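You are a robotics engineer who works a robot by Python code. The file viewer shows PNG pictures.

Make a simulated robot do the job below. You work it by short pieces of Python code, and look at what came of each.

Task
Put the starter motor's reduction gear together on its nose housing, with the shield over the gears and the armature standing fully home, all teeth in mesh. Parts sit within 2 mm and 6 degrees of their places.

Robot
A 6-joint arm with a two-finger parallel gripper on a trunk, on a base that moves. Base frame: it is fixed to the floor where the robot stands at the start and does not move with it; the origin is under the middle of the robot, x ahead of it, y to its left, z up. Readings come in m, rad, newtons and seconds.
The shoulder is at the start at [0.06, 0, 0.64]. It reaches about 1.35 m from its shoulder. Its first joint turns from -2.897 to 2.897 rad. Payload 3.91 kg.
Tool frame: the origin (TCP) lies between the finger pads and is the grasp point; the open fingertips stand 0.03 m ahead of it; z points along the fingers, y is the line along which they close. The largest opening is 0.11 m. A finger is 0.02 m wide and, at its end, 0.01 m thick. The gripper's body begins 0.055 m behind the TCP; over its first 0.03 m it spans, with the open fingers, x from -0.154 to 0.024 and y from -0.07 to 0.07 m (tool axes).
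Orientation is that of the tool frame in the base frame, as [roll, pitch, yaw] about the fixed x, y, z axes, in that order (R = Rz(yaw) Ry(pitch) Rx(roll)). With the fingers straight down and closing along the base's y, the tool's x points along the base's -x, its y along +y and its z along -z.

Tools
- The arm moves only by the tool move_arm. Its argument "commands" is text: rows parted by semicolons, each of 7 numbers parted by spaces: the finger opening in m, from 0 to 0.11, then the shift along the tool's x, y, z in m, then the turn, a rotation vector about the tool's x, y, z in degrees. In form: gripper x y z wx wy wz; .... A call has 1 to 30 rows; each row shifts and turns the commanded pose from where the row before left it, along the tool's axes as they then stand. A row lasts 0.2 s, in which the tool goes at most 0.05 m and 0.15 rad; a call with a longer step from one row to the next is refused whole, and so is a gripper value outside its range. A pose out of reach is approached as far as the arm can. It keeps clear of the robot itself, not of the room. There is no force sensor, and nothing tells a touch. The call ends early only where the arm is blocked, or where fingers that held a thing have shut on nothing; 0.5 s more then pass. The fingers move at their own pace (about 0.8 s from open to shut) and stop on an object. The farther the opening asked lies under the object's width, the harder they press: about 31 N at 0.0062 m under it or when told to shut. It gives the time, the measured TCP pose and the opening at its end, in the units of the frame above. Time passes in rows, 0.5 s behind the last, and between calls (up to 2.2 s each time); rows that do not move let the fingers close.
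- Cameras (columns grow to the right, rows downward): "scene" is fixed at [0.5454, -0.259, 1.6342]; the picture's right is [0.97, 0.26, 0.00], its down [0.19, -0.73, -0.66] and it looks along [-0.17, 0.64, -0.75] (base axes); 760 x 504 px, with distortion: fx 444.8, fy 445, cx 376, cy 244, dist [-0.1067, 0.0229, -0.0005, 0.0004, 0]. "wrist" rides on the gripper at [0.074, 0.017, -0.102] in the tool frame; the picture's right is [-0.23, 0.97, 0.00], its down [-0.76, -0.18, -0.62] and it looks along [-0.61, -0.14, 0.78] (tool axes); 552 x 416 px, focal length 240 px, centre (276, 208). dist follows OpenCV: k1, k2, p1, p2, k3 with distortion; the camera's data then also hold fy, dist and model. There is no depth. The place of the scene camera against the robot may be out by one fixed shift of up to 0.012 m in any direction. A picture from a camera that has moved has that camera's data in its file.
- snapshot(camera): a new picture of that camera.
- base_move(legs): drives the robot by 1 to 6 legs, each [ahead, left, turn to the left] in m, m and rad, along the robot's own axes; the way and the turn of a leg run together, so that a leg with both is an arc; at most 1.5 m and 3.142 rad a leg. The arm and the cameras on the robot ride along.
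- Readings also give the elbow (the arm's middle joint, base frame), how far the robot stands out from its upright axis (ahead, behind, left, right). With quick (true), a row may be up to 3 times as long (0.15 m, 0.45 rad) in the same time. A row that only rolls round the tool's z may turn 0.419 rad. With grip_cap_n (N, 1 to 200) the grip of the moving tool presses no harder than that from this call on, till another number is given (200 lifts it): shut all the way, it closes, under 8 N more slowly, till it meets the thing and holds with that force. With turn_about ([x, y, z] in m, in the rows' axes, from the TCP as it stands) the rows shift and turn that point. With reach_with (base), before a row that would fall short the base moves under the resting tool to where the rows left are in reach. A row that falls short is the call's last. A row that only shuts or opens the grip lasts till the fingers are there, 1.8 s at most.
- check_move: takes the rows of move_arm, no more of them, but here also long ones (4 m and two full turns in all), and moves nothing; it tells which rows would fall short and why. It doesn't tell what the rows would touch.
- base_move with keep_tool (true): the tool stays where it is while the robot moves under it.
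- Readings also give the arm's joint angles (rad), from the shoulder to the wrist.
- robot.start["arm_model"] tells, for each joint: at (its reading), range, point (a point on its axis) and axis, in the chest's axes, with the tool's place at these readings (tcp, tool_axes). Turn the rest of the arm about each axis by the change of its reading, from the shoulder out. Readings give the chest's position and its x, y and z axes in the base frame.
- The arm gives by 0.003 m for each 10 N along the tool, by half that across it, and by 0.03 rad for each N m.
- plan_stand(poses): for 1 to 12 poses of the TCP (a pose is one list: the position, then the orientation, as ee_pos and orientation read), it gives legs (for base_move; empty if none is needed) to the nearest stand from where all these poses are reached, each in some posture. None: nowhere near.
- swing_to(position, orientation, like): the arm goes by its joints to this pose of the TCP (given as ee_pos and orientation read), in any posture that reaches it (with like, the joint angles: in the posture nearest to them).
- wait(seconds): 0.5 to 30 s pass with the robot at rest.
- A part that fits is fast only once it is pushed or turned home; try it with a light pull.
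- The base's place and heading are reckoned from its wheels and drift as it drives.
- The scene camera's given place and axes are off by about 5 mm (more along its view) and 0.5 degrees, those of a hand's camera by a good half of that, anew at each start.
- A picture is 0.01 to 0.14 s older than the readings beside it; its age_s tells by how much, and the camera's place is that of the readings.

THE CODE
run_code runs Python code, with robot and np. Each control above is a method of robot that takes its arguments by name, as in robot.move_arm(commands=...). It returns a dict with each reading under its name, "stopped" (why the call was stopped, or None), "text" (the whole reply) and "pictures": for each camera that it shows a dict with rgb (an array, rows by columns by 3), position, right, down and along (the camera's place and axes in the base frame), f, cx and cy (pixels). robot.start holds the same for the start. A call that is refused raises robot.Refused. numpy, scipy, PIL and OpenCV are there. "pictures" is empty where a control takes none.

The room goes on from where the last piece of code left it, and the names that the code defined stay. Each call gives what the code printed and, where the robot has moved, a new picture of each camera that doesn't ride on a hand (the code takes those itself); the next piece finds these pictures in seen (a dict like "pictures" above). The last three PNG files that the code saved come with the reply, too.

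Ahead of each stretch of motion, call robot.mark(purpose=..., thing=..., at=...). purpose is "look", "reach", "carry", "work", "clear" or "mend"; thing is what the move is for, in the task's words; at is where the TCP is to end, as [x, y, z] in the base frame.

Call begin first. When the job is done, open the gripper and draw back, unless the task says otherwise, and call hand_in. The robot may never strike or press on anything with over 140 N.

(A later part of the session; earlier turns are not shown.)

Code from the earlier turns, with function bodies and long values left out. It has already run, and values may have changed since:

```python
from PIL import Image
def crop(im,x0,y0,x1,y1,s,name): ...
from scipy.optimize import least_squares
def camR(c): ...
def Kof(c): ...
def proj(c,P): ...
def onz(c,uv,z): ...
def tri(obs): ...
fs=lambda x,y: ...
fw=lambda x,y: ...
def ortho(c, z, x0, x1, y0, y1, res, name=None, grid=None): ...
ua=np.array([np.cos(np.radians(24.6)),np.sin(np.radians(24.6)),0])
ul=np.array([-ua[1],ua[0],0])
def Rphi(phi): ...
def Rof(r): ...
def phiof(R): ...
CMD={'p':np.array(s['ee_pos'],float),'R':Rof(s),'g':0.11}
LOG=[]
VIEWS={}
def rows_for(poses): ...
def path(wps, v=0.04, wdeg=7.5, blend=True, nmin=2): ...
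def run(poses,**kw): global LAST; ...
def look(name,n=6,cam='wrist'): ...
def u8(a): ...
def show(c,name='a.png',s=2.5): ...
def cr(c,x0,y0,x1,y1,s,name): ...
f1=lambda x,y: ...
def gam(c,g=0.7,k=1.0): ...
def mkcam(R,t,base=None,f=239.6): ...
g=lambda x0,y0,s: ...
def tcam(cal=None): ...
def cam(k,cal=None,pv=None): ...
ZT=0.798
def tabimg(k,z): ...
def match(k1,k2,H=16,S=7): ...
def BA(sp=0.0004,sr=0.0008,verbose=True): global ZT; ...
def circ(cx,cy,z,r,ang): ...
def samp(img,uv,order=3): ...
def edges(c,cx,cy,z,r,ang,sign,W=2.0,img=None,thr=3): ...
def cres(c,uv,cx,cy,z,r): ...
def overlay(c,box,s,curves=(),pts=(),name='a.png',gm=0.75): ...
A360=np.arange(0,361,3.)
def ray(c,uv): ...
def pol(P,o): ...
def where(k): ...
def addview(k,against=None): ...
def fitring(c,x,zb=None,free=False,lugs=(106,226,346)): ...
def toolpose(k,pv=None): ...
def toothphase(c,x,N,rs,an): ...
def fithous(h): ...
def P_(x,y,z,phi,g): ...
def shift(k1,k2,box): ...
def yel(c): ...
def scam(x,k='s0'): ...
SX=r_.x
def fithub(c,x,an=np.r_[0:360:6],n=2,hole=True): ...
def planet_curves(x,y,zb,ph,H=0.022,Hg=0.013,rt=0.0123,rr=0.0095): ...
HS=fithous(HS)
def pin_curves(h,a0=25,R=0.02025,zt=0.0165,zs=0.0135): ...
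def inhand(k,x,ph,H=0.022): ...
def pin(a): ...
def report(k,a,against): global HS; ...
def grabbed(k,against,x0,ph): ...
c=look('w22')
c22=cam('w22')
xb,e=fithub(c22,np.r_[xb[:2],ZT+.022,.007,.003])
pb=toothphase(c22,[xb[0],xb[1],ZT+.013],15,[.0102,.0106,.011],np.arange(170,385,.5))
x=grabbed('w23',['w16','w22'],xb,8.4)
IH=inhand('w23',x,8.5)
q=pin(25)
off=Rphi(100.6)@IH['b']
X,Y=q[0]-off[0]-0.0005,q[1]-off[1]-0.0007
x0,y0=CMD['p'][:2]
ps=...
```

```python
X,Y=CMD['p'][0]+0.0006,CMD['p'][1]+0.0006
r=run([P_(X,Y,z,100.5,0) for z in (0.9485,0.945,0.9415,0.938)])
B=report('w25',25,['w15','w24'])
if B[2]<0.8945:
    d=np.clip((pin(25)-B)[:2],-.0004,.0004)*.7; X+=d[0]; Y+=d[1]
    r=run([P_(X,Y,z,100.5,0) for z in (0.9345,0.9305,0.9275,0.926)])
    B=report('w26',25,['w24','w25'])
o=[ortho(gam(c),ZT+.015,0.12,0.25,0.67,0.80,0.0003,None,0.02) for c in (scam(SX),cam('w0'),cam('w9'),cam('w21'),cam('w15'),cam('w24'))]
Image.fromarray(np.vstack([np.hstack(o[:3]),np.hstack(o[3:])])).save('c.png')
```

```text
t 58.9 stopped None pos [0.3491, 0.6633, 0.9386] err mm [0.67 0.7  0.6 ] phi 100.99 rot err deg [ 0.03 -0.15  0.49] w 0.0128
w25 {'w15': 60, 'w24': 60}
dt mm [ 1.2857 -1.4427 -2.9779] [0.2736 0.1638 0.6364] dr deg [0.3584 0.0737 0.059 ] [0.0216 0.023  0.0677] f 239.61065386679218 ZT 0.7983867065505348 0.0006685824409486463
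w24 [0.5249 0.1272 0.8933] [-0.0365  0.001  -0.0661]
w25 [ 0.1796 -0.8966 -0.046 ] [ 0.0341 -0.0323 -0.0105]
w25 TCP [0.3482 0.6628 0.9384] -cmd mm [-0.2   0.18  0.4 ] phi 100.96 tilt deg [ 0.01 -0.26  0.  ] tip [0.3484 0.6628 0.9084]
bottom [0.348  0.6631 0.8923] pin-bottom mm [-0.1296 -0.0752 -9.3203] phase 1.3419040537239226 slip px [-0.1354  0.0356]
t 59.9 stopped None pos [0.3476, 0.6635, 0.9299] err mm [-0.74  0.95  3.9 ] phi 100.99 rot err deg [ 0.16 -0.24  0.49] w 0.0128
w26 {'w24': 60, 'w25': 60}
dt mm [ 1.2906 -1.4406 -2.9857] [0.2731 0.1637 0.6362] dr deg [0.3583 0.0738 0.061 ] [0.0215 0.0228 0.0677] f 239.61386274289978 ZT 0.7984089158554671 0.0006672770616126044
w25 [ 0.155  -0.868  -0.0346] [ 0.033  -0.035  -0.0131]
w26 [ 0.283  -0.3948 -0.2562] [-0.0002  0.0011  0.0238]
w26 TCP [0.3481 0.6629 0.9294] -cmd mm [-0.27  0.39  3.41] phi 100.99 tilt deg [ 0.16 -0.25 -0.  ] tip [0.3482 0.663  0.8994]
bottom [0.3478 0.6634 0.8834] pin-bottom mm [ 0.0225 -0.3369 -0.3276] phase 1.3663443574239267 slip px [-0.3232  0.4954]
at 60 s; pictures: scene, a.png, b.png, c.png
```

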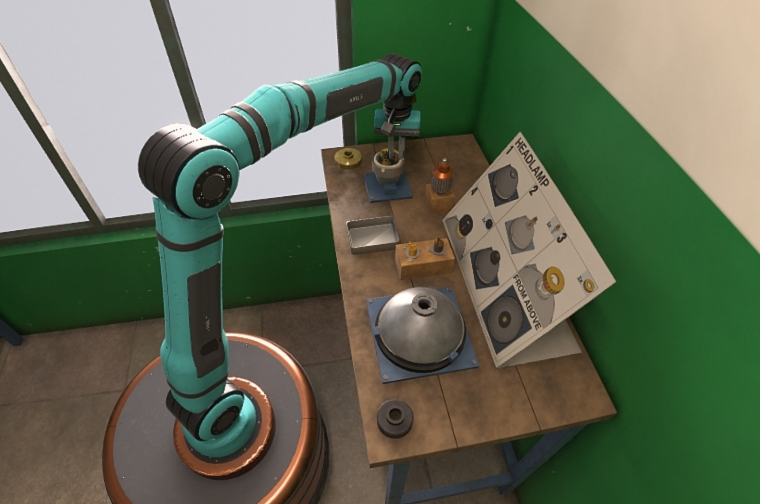

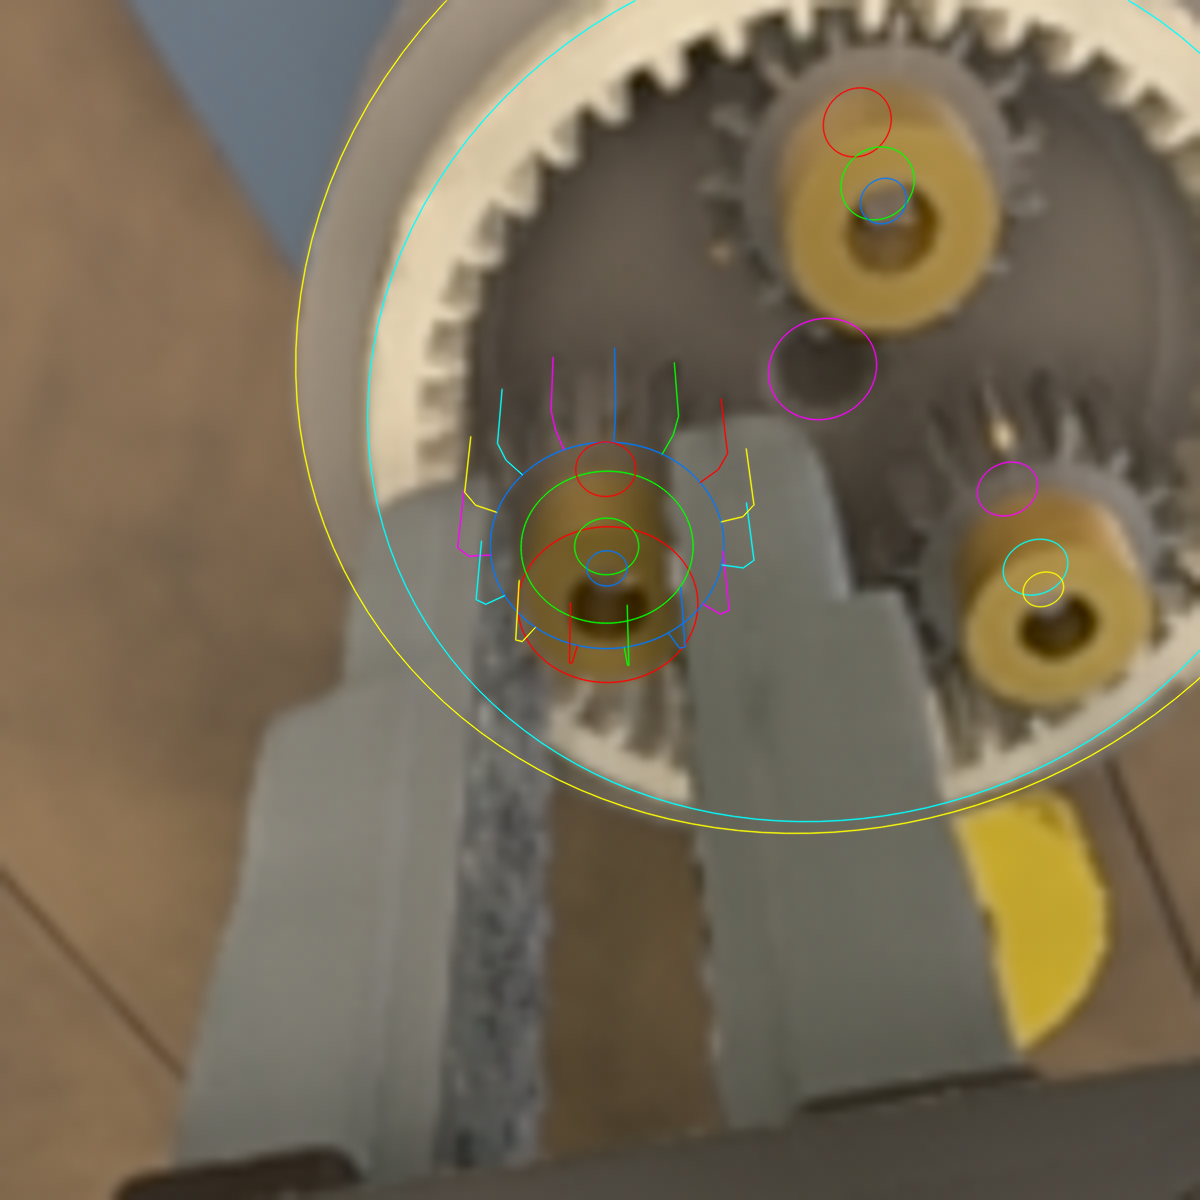

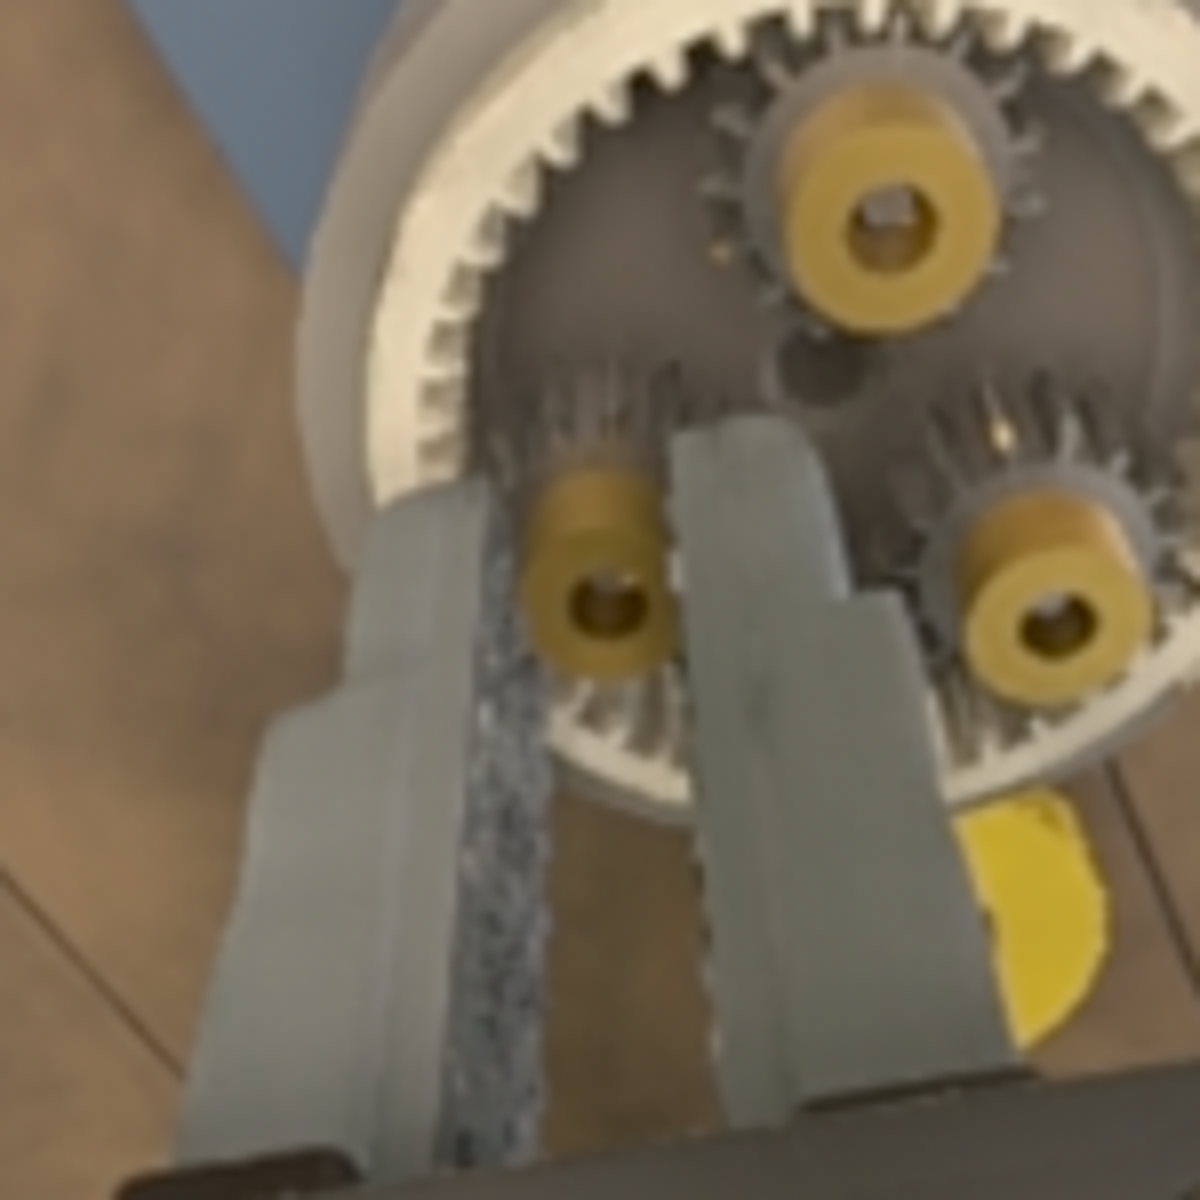

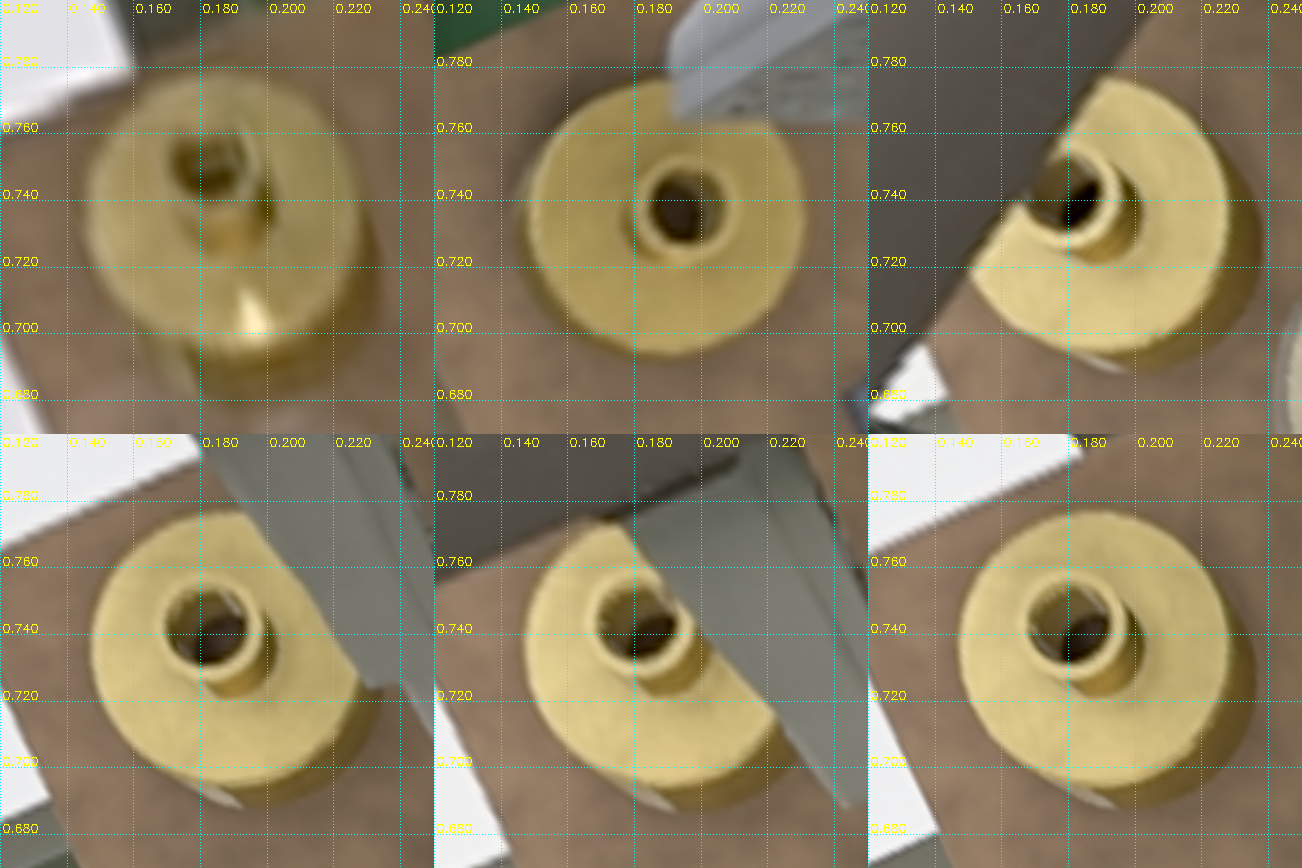

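```python
y=np.array([0.188,0.735,ZT+.017,0.0405,ZT+.029,0.014,0.0115])
CS={k:cam(k) for k in ['w0','w9','w24','w25','w21']}
AN={'w0':np.r_[110:390:5],'w9':np.r_[225:440:5],'w24':np.r_[0:360:5],'w25':np.r_[0:360:5],'w21':np.r_[100:320:5]}
for it in range(4):
    E=[]; W=2.5 if it<2 else 1.2
    for k,c in CS.items():
        E+=[(c,edges(c,y[0],y[1],y[2],y[3],AN[k],-1,W),2,3)]
        E+=[(c,edges(c,y[0],y[1],y[4],y[6],AN[k] if k!='w9' else np.r_[240:420:6],1,W),4,6)]
        if k!='w0': E+=[(c,edges(c,y[0],y[1],y[4],y[5],np.r_[260:380:6],-1,W),4,5)]
    r_=least_squares(lambda y:np.concatenate([cres(c,e,y[0],y[1],y[i],y[j]) for c,e,i,j in E]),y,x_scale=1e-3,loss='soft_l1',f_scale=.2); y=r_.x
print(y*1e3,np.std(r_.fun),(y[[2,4]]-ZT)*1e3,'a,l',y[:2]@ua[:2],y[:2]@ul[:2]); SH=y.copy()
c=CS['w24']; u=proj(c,y[:3]).astype(int)
def shield_curves(x,y_,zb): return [circ(x,y_,zb+SH[2]-ZT,SH[3],A360),circ(x,y_,zb,SH[3],A360),circ(x,y_,zb+SH[4]-ZT,SH[5],A360),circ(x,y_,zb+SH[4]-ZT,SH[6],A360),circ(x,y_,zb+SH[2]-ZT,SH[5],A360)]
overlay(c,(u[0]-55,u[1]-45,u[0]+55,u[1]+45),10,shield_curves(y[0],y[1],ZT),name='a.png',gm=1)
lines=[np.array([a*ua+l*ul+[0,0,z] for z in np.linspace(0.3,1.0,8)]) for a,l in ((0.50,0.70),(0.50,0.68))]+[np.array([a*ua+0.70*ul+[0,0,z] for a in np.linspace(0.2,0.9,8)]) for z in (0.0,0.8)]
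overlay(CS['w24'],(0,0,552,300),2.5,lines,name='b.png'); overlay(CS['w0'],(0,0,552,300),2.5,lines,name='c.png');
print([proj(scam(SX),l_)[[4,7]] for l_ in lines[:2]])
```

```text
[189.1323 734.7965 815.1984  40.3998 826.5628  16.0256  11.808 ] 0.5123522805185813 [16.7895 28.1539] a,l 0.4778476287817601 0.5893713905446335
[array([[352.3658, 162.5599],
       [348.0365,  80.0535]]), array([[353.1347, 166.323 ],
       [348.8795,  83.5169]])]
at 60 s; pictures: a.png, b.png, c.png
```

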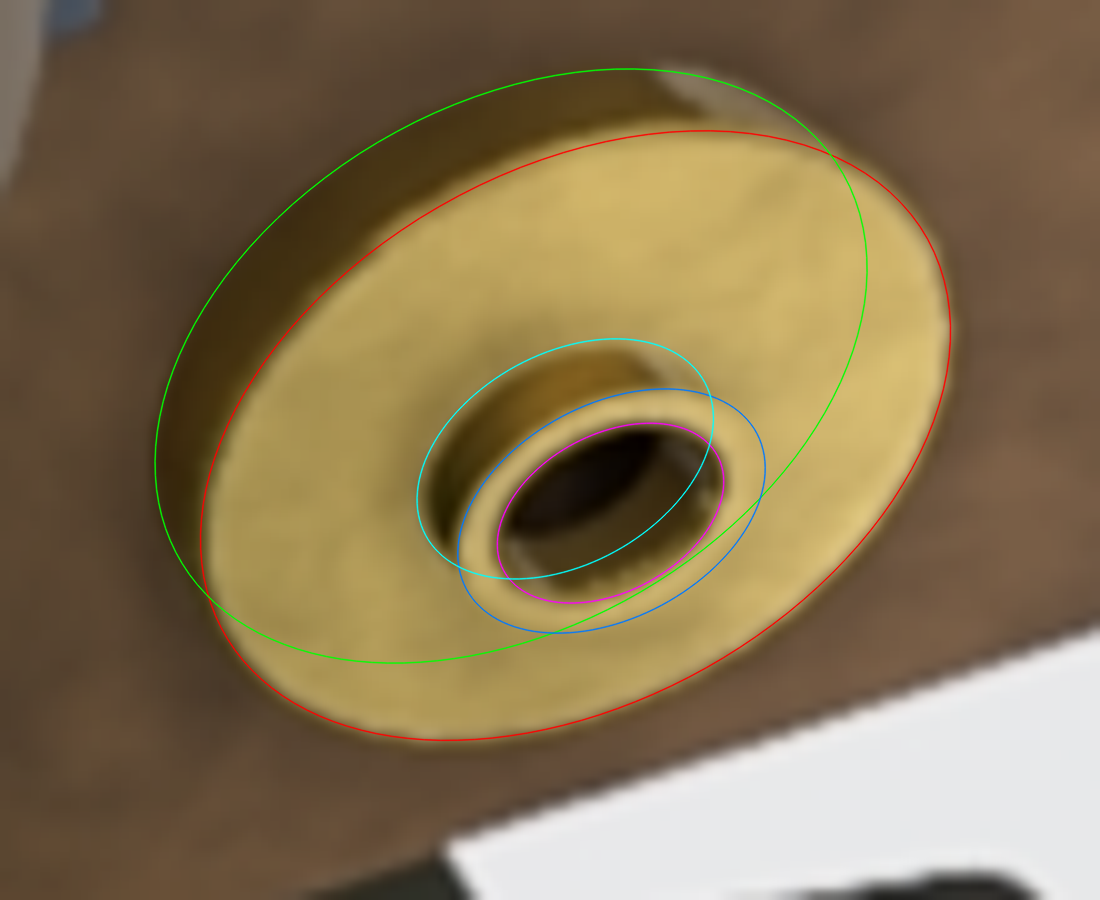

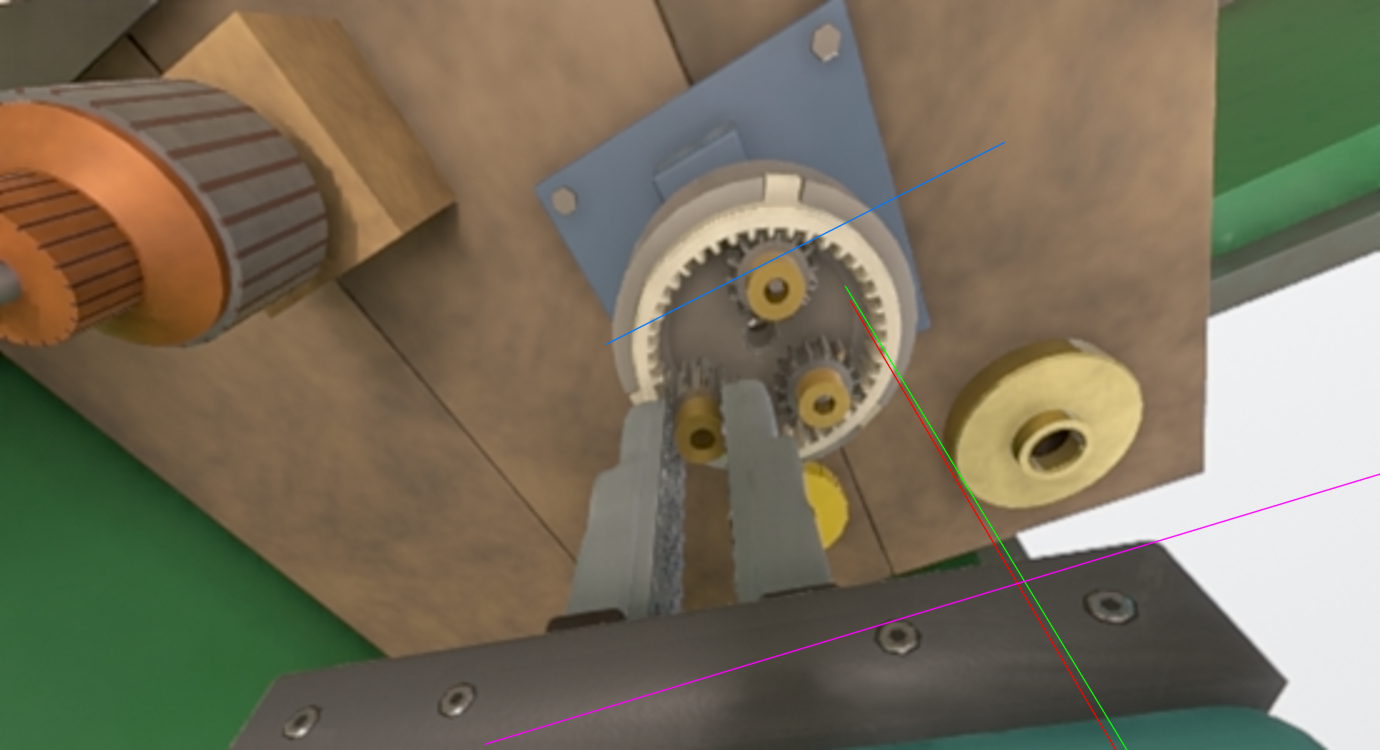

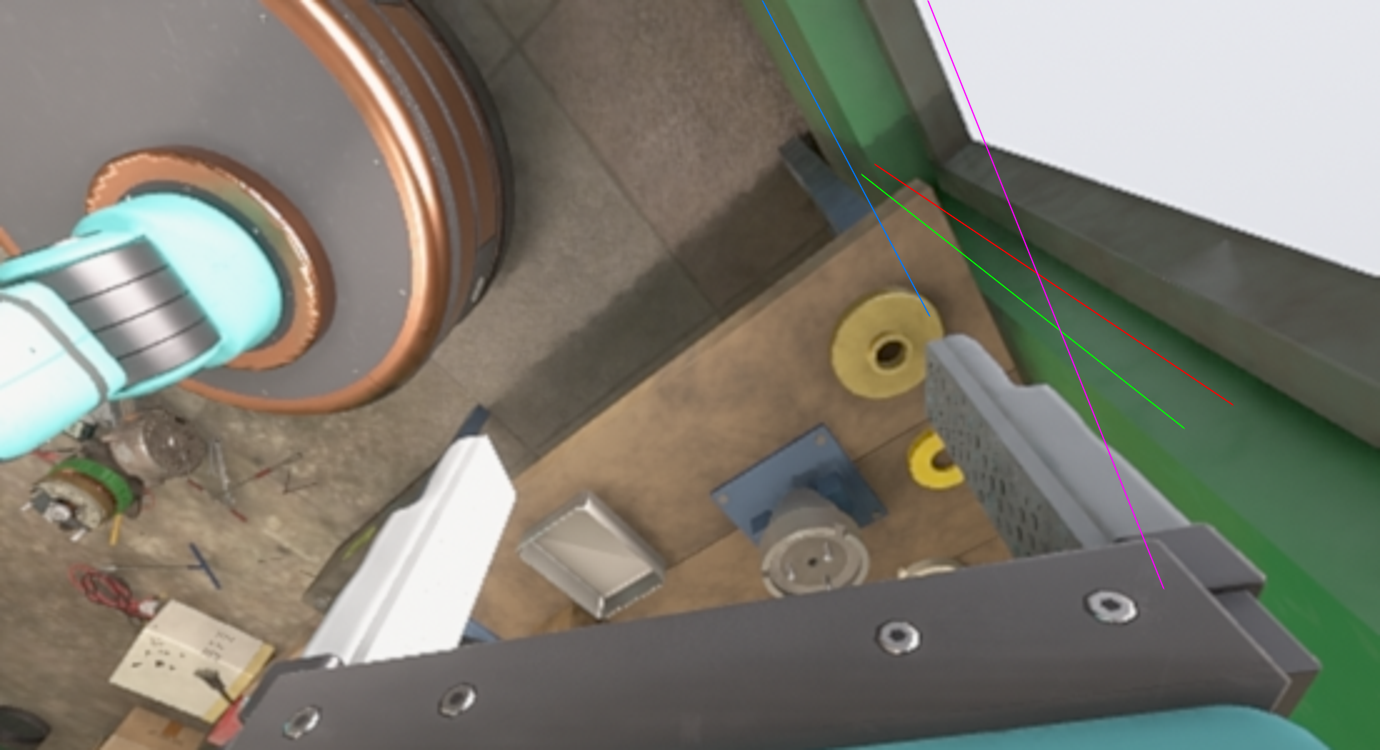

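```python
def vline(obs):
    A=[];b=[]
    for c,uv in obs:
        d=ray(c,uv); n=np.array([-d[1],d[0]]); n/=np.linalg.norm(n); A.append(n); b.append(n@c['position'][:2])
    return np.linalg.lstsq(np.array(A),np.array(b),rcond=None)[0]
P=vline([(cam('w0'),(1130/2.5,452/2.5)),(scam(SX),(355,120))]); print('wall corner a,l',P@ua[:2],P@ul[:2])
assert P@ul[:2]>0.668
X,Y=CMD['p'][:2]
robot.mark(purpose='clear',thing='planet gear',at=[round(X,4),round(Y,4),0.965])
r=run([P_(X,Y,0.928,100.5,0),P_(X,Y,0.928,100.5,0.021),P_(X,Y,0.943,100.5,0.021),P_(X-.008,Y,0.968,97,0.045)])
look('w27')
robot.mark(purpose='reach',thing='shield',at=[0.189,0.735,0.848])
ps=path([(0.30,0.68,0.975,62,0.05),(0.21,0.725,0.955,27,0.05),(0.1885,0.7345,0.925,25,0.05),(0.1885,0.7345,0.885,25,0.05)],v=0.04,wdeg=8.2)
print(len(ps),robot.check_move(commands=rows_for(ps))['text'],max(p_[0]@ul+0.154*np.sin(np.radians(phiof(p_[1])-24.6))+0.03*np.cos(np.radians(phiof(p_[1])-24.6)) for p_ in ps))
r=run(ps)
c=look('w28'); addview('w27',['w15','w21','w24']); addview('w28',['w0','w9','w21','w24','w27']); BA(0.0006,0.001,False); where('w28'); show(gam(c),'a.png'); cr(gam(VIEWS['w27']),215,40,370,195,8,'c.png')
```

```text
wall corner a,l 0.5108028774896453 0.6601429503306068
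Traceback (most recent call last):
  File "code44", line 8, in <module>
    assert P@ul[:2]>0.668
           ^^^^^^^^^^^^^^
AssertionError
at 60 s; pictures: none, as the robot has not moved
```

```python
cs=scam(SX); c0=cam('w0')
overlay(c0,(280,0,552,300),4.5,name='a.png',gm=.7); overlay(cs,(300,0,400,160),7,name='b.png',gm=.6)
print('table corner',[(lambda P:(P@ua,P@ul))(onz(cam('w24'),uv,ZT)) for uv in [(1203/2.5-.5,471/2.5-.5),(893/2.5-.5,574/2.5-.5)]])
print('floor',[(lambda P:(P@ua,P@ul))(onz(cs,uv,0)) for uv in [(340,292),(250,303),(100,324)]])
cr(VIEWS['s16'],460,270,590,420,8,'c.png')
print([ (l_[1]['ee_pos'],round(phiof(l_[0]['R'])),l_[1]['stands out']) for l_ in LOG[:3]+LOG[-3:]])
```

```text
table corner [(np.float64(0.4028232575407096), np.float64(0.6595993483141698)), (np.float64(0.5642333334719932), np.float64(0.6612316860805862))]
floor [(np.float64(0.410631022898226), np.float64(0.6777246935362675)), (np.float64(0.009696909798165091), np.float64(0.6829719053468929)), (np.float64(-0.6585686079667504), np.float64(0.6728396542228325))]
[([0.3468, 0.6772, 0.9951], 35, [0.501, 0.305, 0.78, 0.305]), ([0.457, 0.7707, 0.8959], 60, [0.576, 0.305, 0.915, 0.305]), ([0.4688, 0.7747, 0.8422], 60, [0.587, 0.305, 0.92, 0.305]), ([0.3472, 0.6618, 0.9512], 101, [0.407, 0.305, 0.823, 0.305]), ([0.3491, 0.6633, 0.9386], 101, [0.408, 0.305, 0.824, 0.305]), ([0.3476, 0.6635, 0.9299], 101, [0.408, 0.305, 0.824, 0.305])]
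at 60 s; pictures: a.png, b.png, c.png
```

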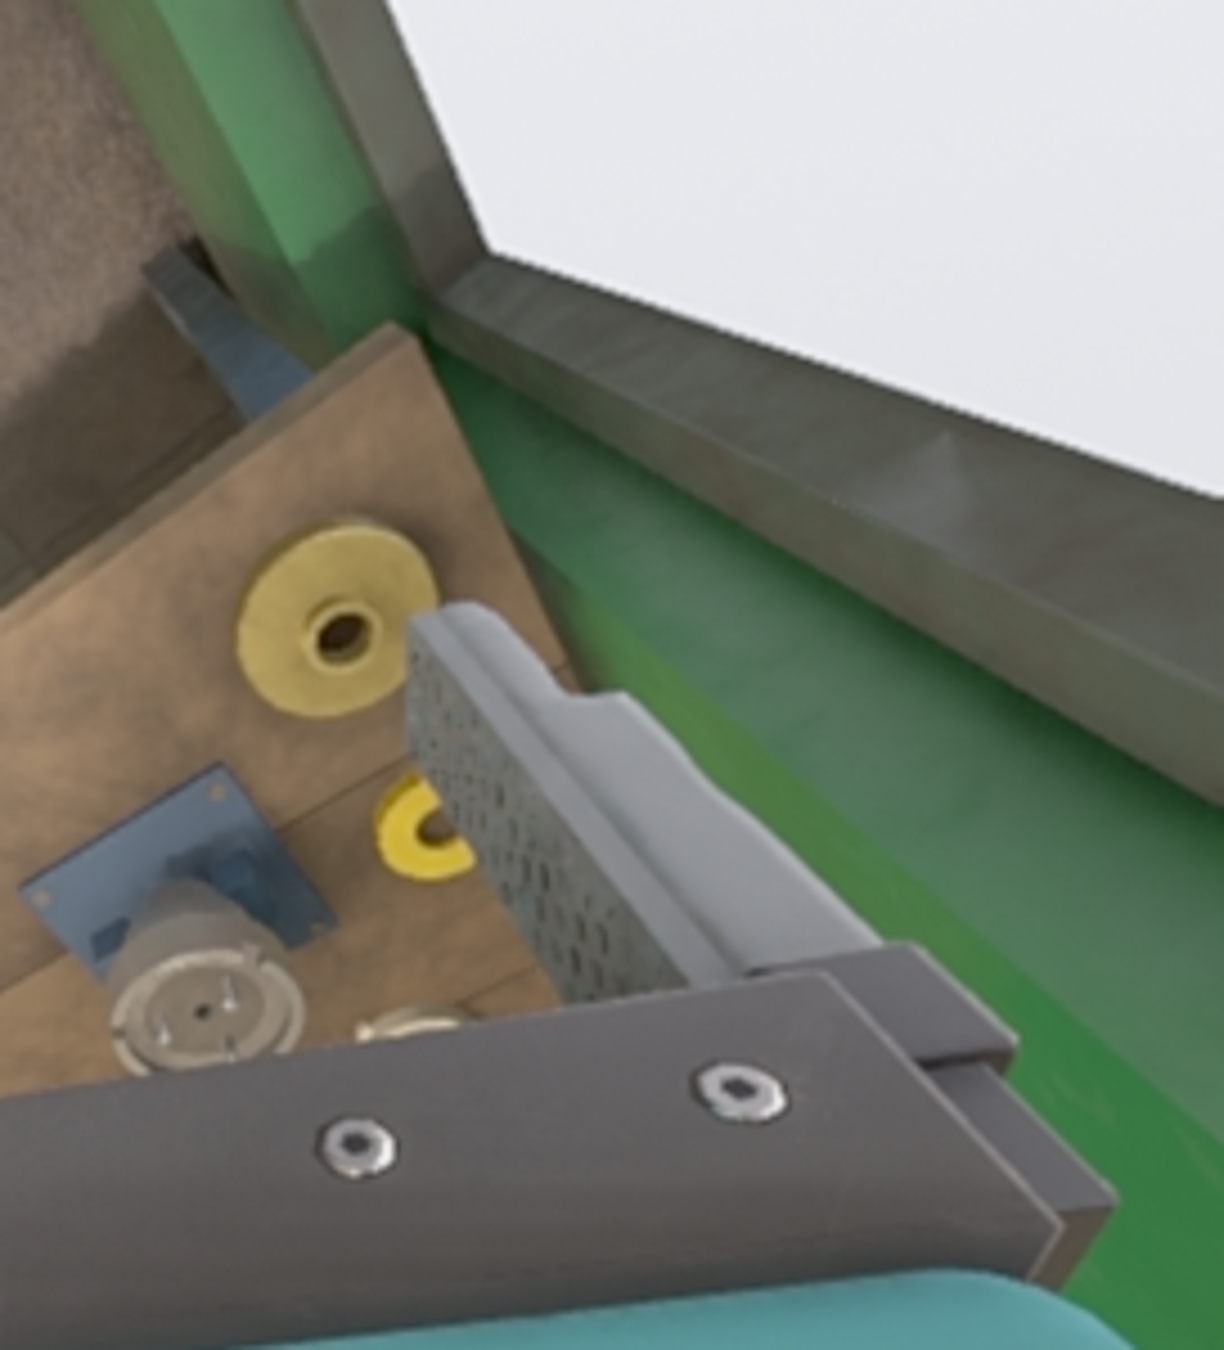

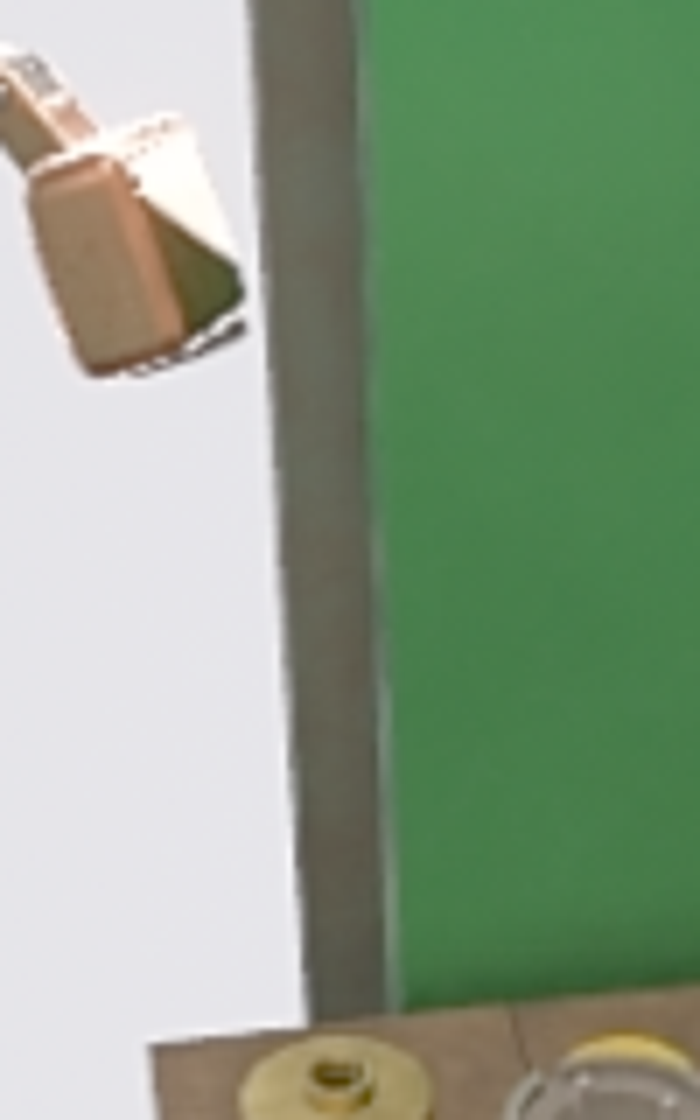

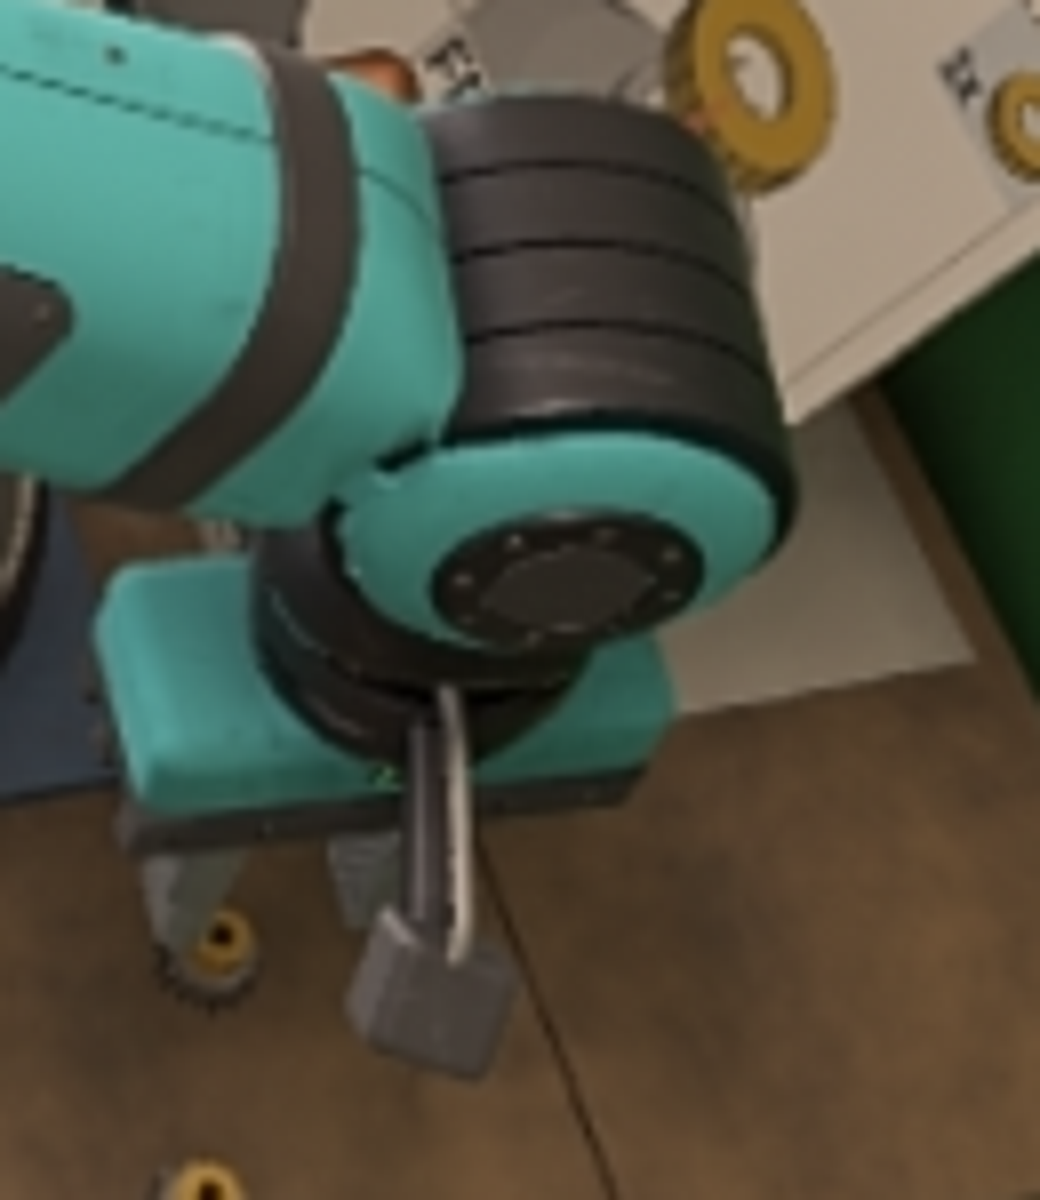

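```python
P=vline([(cam('w0'),(479.5,194)),(scam(SX),(356.5,128))]); print('wall corner a,l',P@ua[:2],P@ul[:2])
assert P@ul[:2]>0.668
X,Y=CMD['p'][:2]
rel=[P_(X,Y,0.928,100.5,0),P_(X,Y,0.928,100.5,0.021),P_(X,Y,0.943,100.5,0.021),P_(X-.008,Y,0.968,97,0.045)]
sv=dict(CMD); CMD.update(p=rel[-1][0],R=rel[-1][1],g=rel[-1][2])
ps=path([(0.30,0.68,0.975,60,0.05),(0.21,0.725,0.955,27,0.05),(0.1885,0.7345,0.925,25,0.05),(0.1885,0.7345,0.885,25,0.05)],v=0.04,wdeg=8.2)
CMD.update(sv)
lm=max(p_[0]@ul+0.158*np.sin(np.radians(phiof(p_[1])-24.6))+0.03*np.cos(np.radians(phiof(p_[1])-24.6)) for p_ in ps)
print(len(ps),robot.check_move(commands=rows_for(rel+ps))['text'],lm); assert lm<0.65
robot.mark(purpose='clear',thing='planet gear',at=[round(X-.008,4),round(Y,4),0.968])
r=run(rel); look('w27')
robot.mark(purpose='reach',thing='shield',at=[0.189,0.735,0.848])
r=run(ps)
c=look('w28'); addview('w27',['w15','w21','w24']); addview('w28',['w0','w9','w21','w24','w27']); BA(0.0006,0.001,False); where('w28'); show(gam(c),'a.png'); cr(gam(VIEWS['w27']),215,40,370,195,8,'c.png')
```

```text
wall corner a,l 0.515490880110577 0.6709809229177471
13 every row is in reach 0.6233158790443948
t 61.9 stopped None pos [0.3393, 0.6627, 0.97] err mm [-1.04  0.15  2.  ] phi 97.32 rot err deg [-0.    0.02  0.32] w 0.0449
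t 65.0 stopped None pos [0.1866, 0.7339, 0.8849] err mm [-1.9 -0.6 -0.1] phi 25.42 rot err deg [ 0.05 -0.17  0.42] w 0.0506
w27 {'w15': 60, 'w21': 60, 'w24': 60}
w28 {'w0': 60, 'w9': 60, 'w21': 60, 'w24': 60, 'w27': 59}
dt mm [ 1.3188 -1.4199 -2.9726] [0.2549 0.1634 0.6206] dr deg [0.3603 0.0635 0.0904] [0.0201 0.0219 0.0655] f 239.6567513757582 ZT 0.7984233022600171 0.0006342249633903375
w27 [ 1.1597 -0.42    0.0195] [ 0.0068 -0.1041  0.0002]
w28 [-0.1977 -0.4674  0.1601] [ 0.0287  0.0163 -0.0187]
w28 TCP [0.1868 0.7344 0.8854] -cmd mm [-1.66 -0.14  0.42] phi 25.34 tilt deg [ 0.1  -0.06  0.  ] tip [0.1869 0.7344 0.8554]
at 65 s; pictures: scene, a.png, c.png
```

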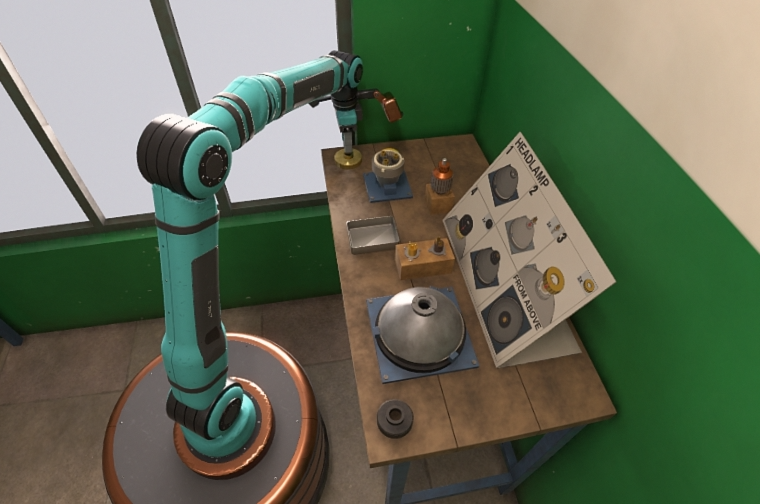

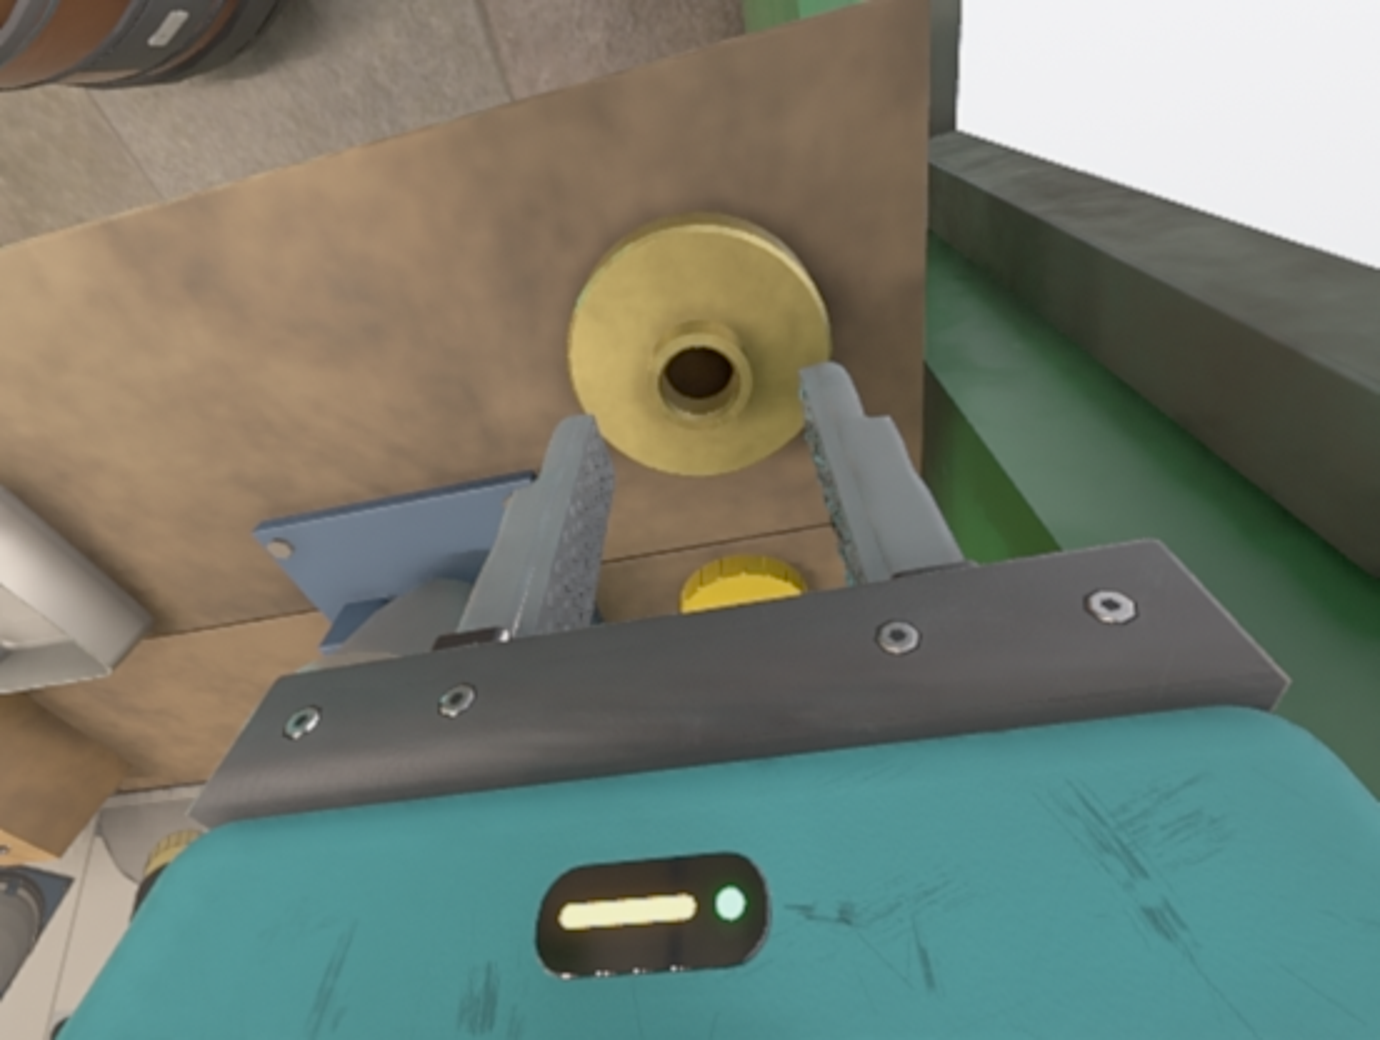

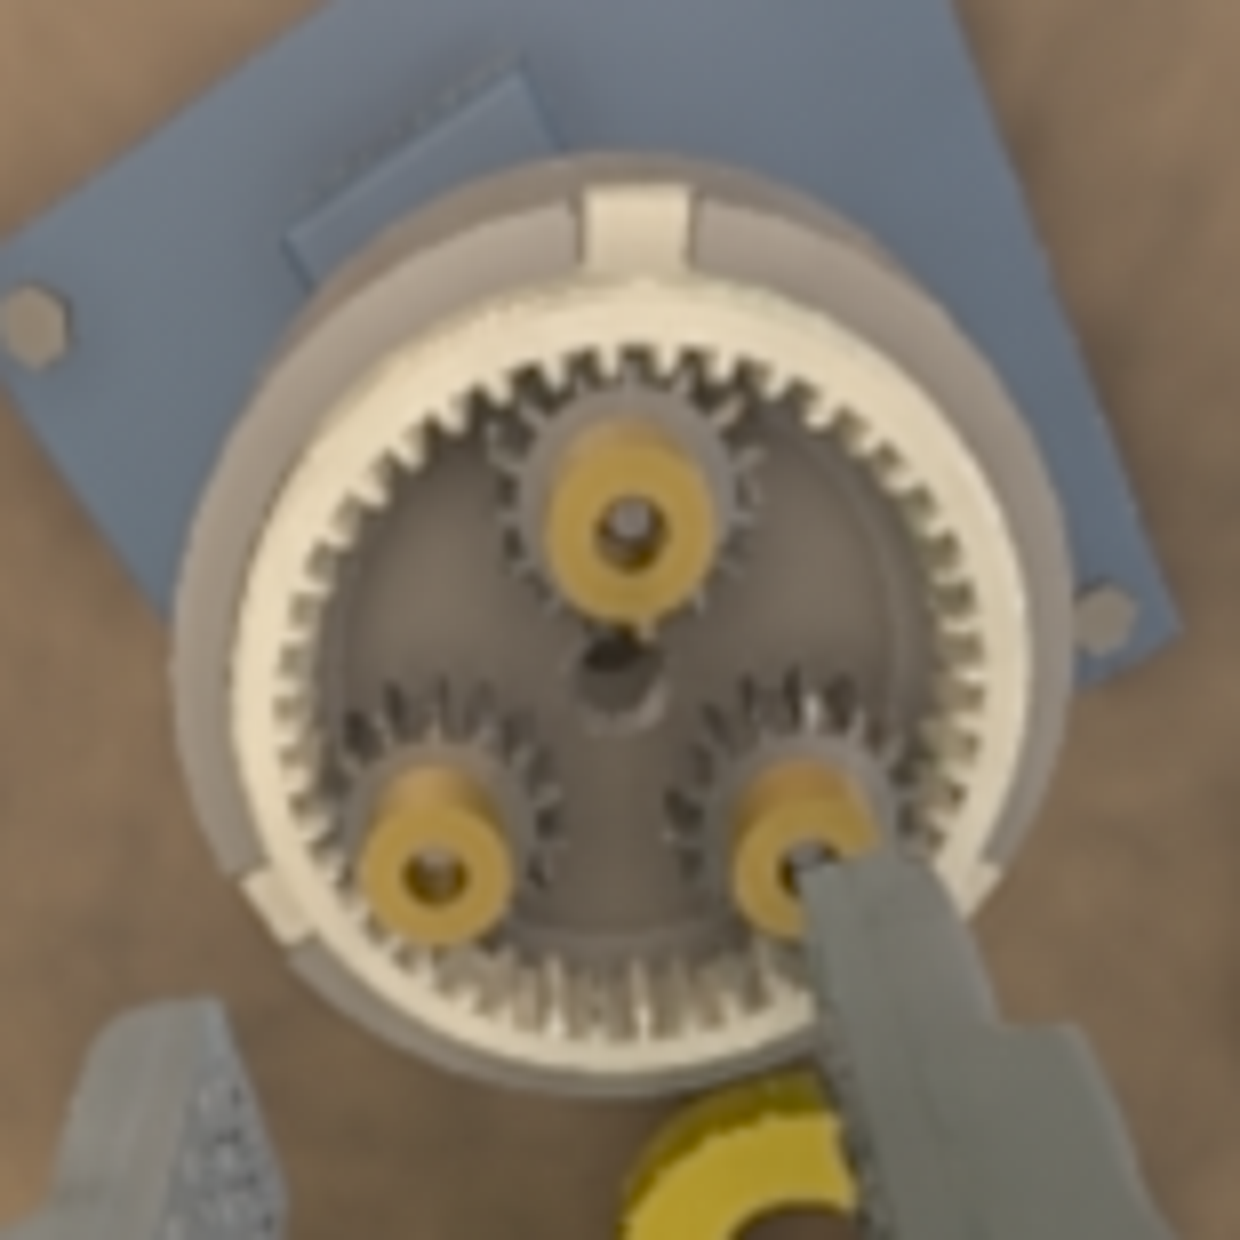

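```python
HS=fithous(HS); c27=cam('w27')
cv=[]
for a in (25,145,265):
    q=pin(a); cv+=planet_curves(q[0],q[1],q[2]+.0003,1.0)
overlay(c27,(240,75,345,180),11,cv,name='c.png')
y=SH.copy()
CS={k:cam(k) for k in ['w9','w24','w27','w21','w28']}
AN={'w28':np.r_[-30:50:3,100:290:3],'w9':np.r_[225:440:5],'w24':np.r_[0:360:5],'w27':np.r_[0:360:5],'w21':np.r_[100:320:5]}
y[5]=.015
for it in range(4):
    E=[]; W=2.5 if it<2 else 1.2
    for k,c in CS.items():
        E+=[(c,edges(c,y[0],y[1],y[2],y[3],AN[k],-1,W),2,3)]
        E+=[(c,edges(c,y[0],y[1],y[4],y[6],np.r_[130:260:6] if k=='w28' else np.r_[240:380:6],1,W),4,6)]
        if k!='w28': E+=[(c,edges(c,y[0],y[1],y[4],y[5],np.r_[280:380:6],-1,W),4,5)]
    c=CS['w28']; eb=edges(c,y[0],y[1],ZT,y[3],np.r_[150:240:3],-1,W,img=yel(c))
    r_=least_squares(lambda y:np.concatenate([cres(c,e,y[0],y[1],y[i],y[j]) for c,e,i,j in E]+[cres(CS['w28'],eb,y[0],y[1],ZT,y[3])]),y,x_scale=1e-3,loss='soft_l1',f_scale=.2); y=r_.x
print(y*1e3,np.std(r_.fun),(y[[2,4]]-ZT)*1e3); SH=y.copy()
print([np.round(cres(c,e,y[0],y[1],y[i],y[j]).mean(),2) for c,e,i,j in E])
overlay(CS['w28'],(220,78,340,198),10,shield_curves(y[0],y[1],ZT),name='a.png',gm=1);
c=CS['w24']; u=proj(c,y[:3]).astype(int); overlay(c,(u[0]-55,u[1]-45,u[0]+55,u[1]+45),10,shield_curves(y[0],y[1],ZT),name='b.png',gm=1);
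```

```text
[189.0062 734.9323 815.1023  40.3823 826.0998  15.9     11.5807] 0.4699964146474661 [16.679  27.6765]
[np.float64(0.15), np.float64(-0.23), np.float64(0.06), np.float64(-0.09), np.float64(0.08), np.float64(-0.05), np.float64(-0.11), np.float64(0.17), np.float64(-0.03), np.float64(0.0), np.float64(0.12), np.float64(-0.03), np.float64(0.2), np.float64(-0.12)]
at 65 s; pictures: c.png, a.png, b.png
```

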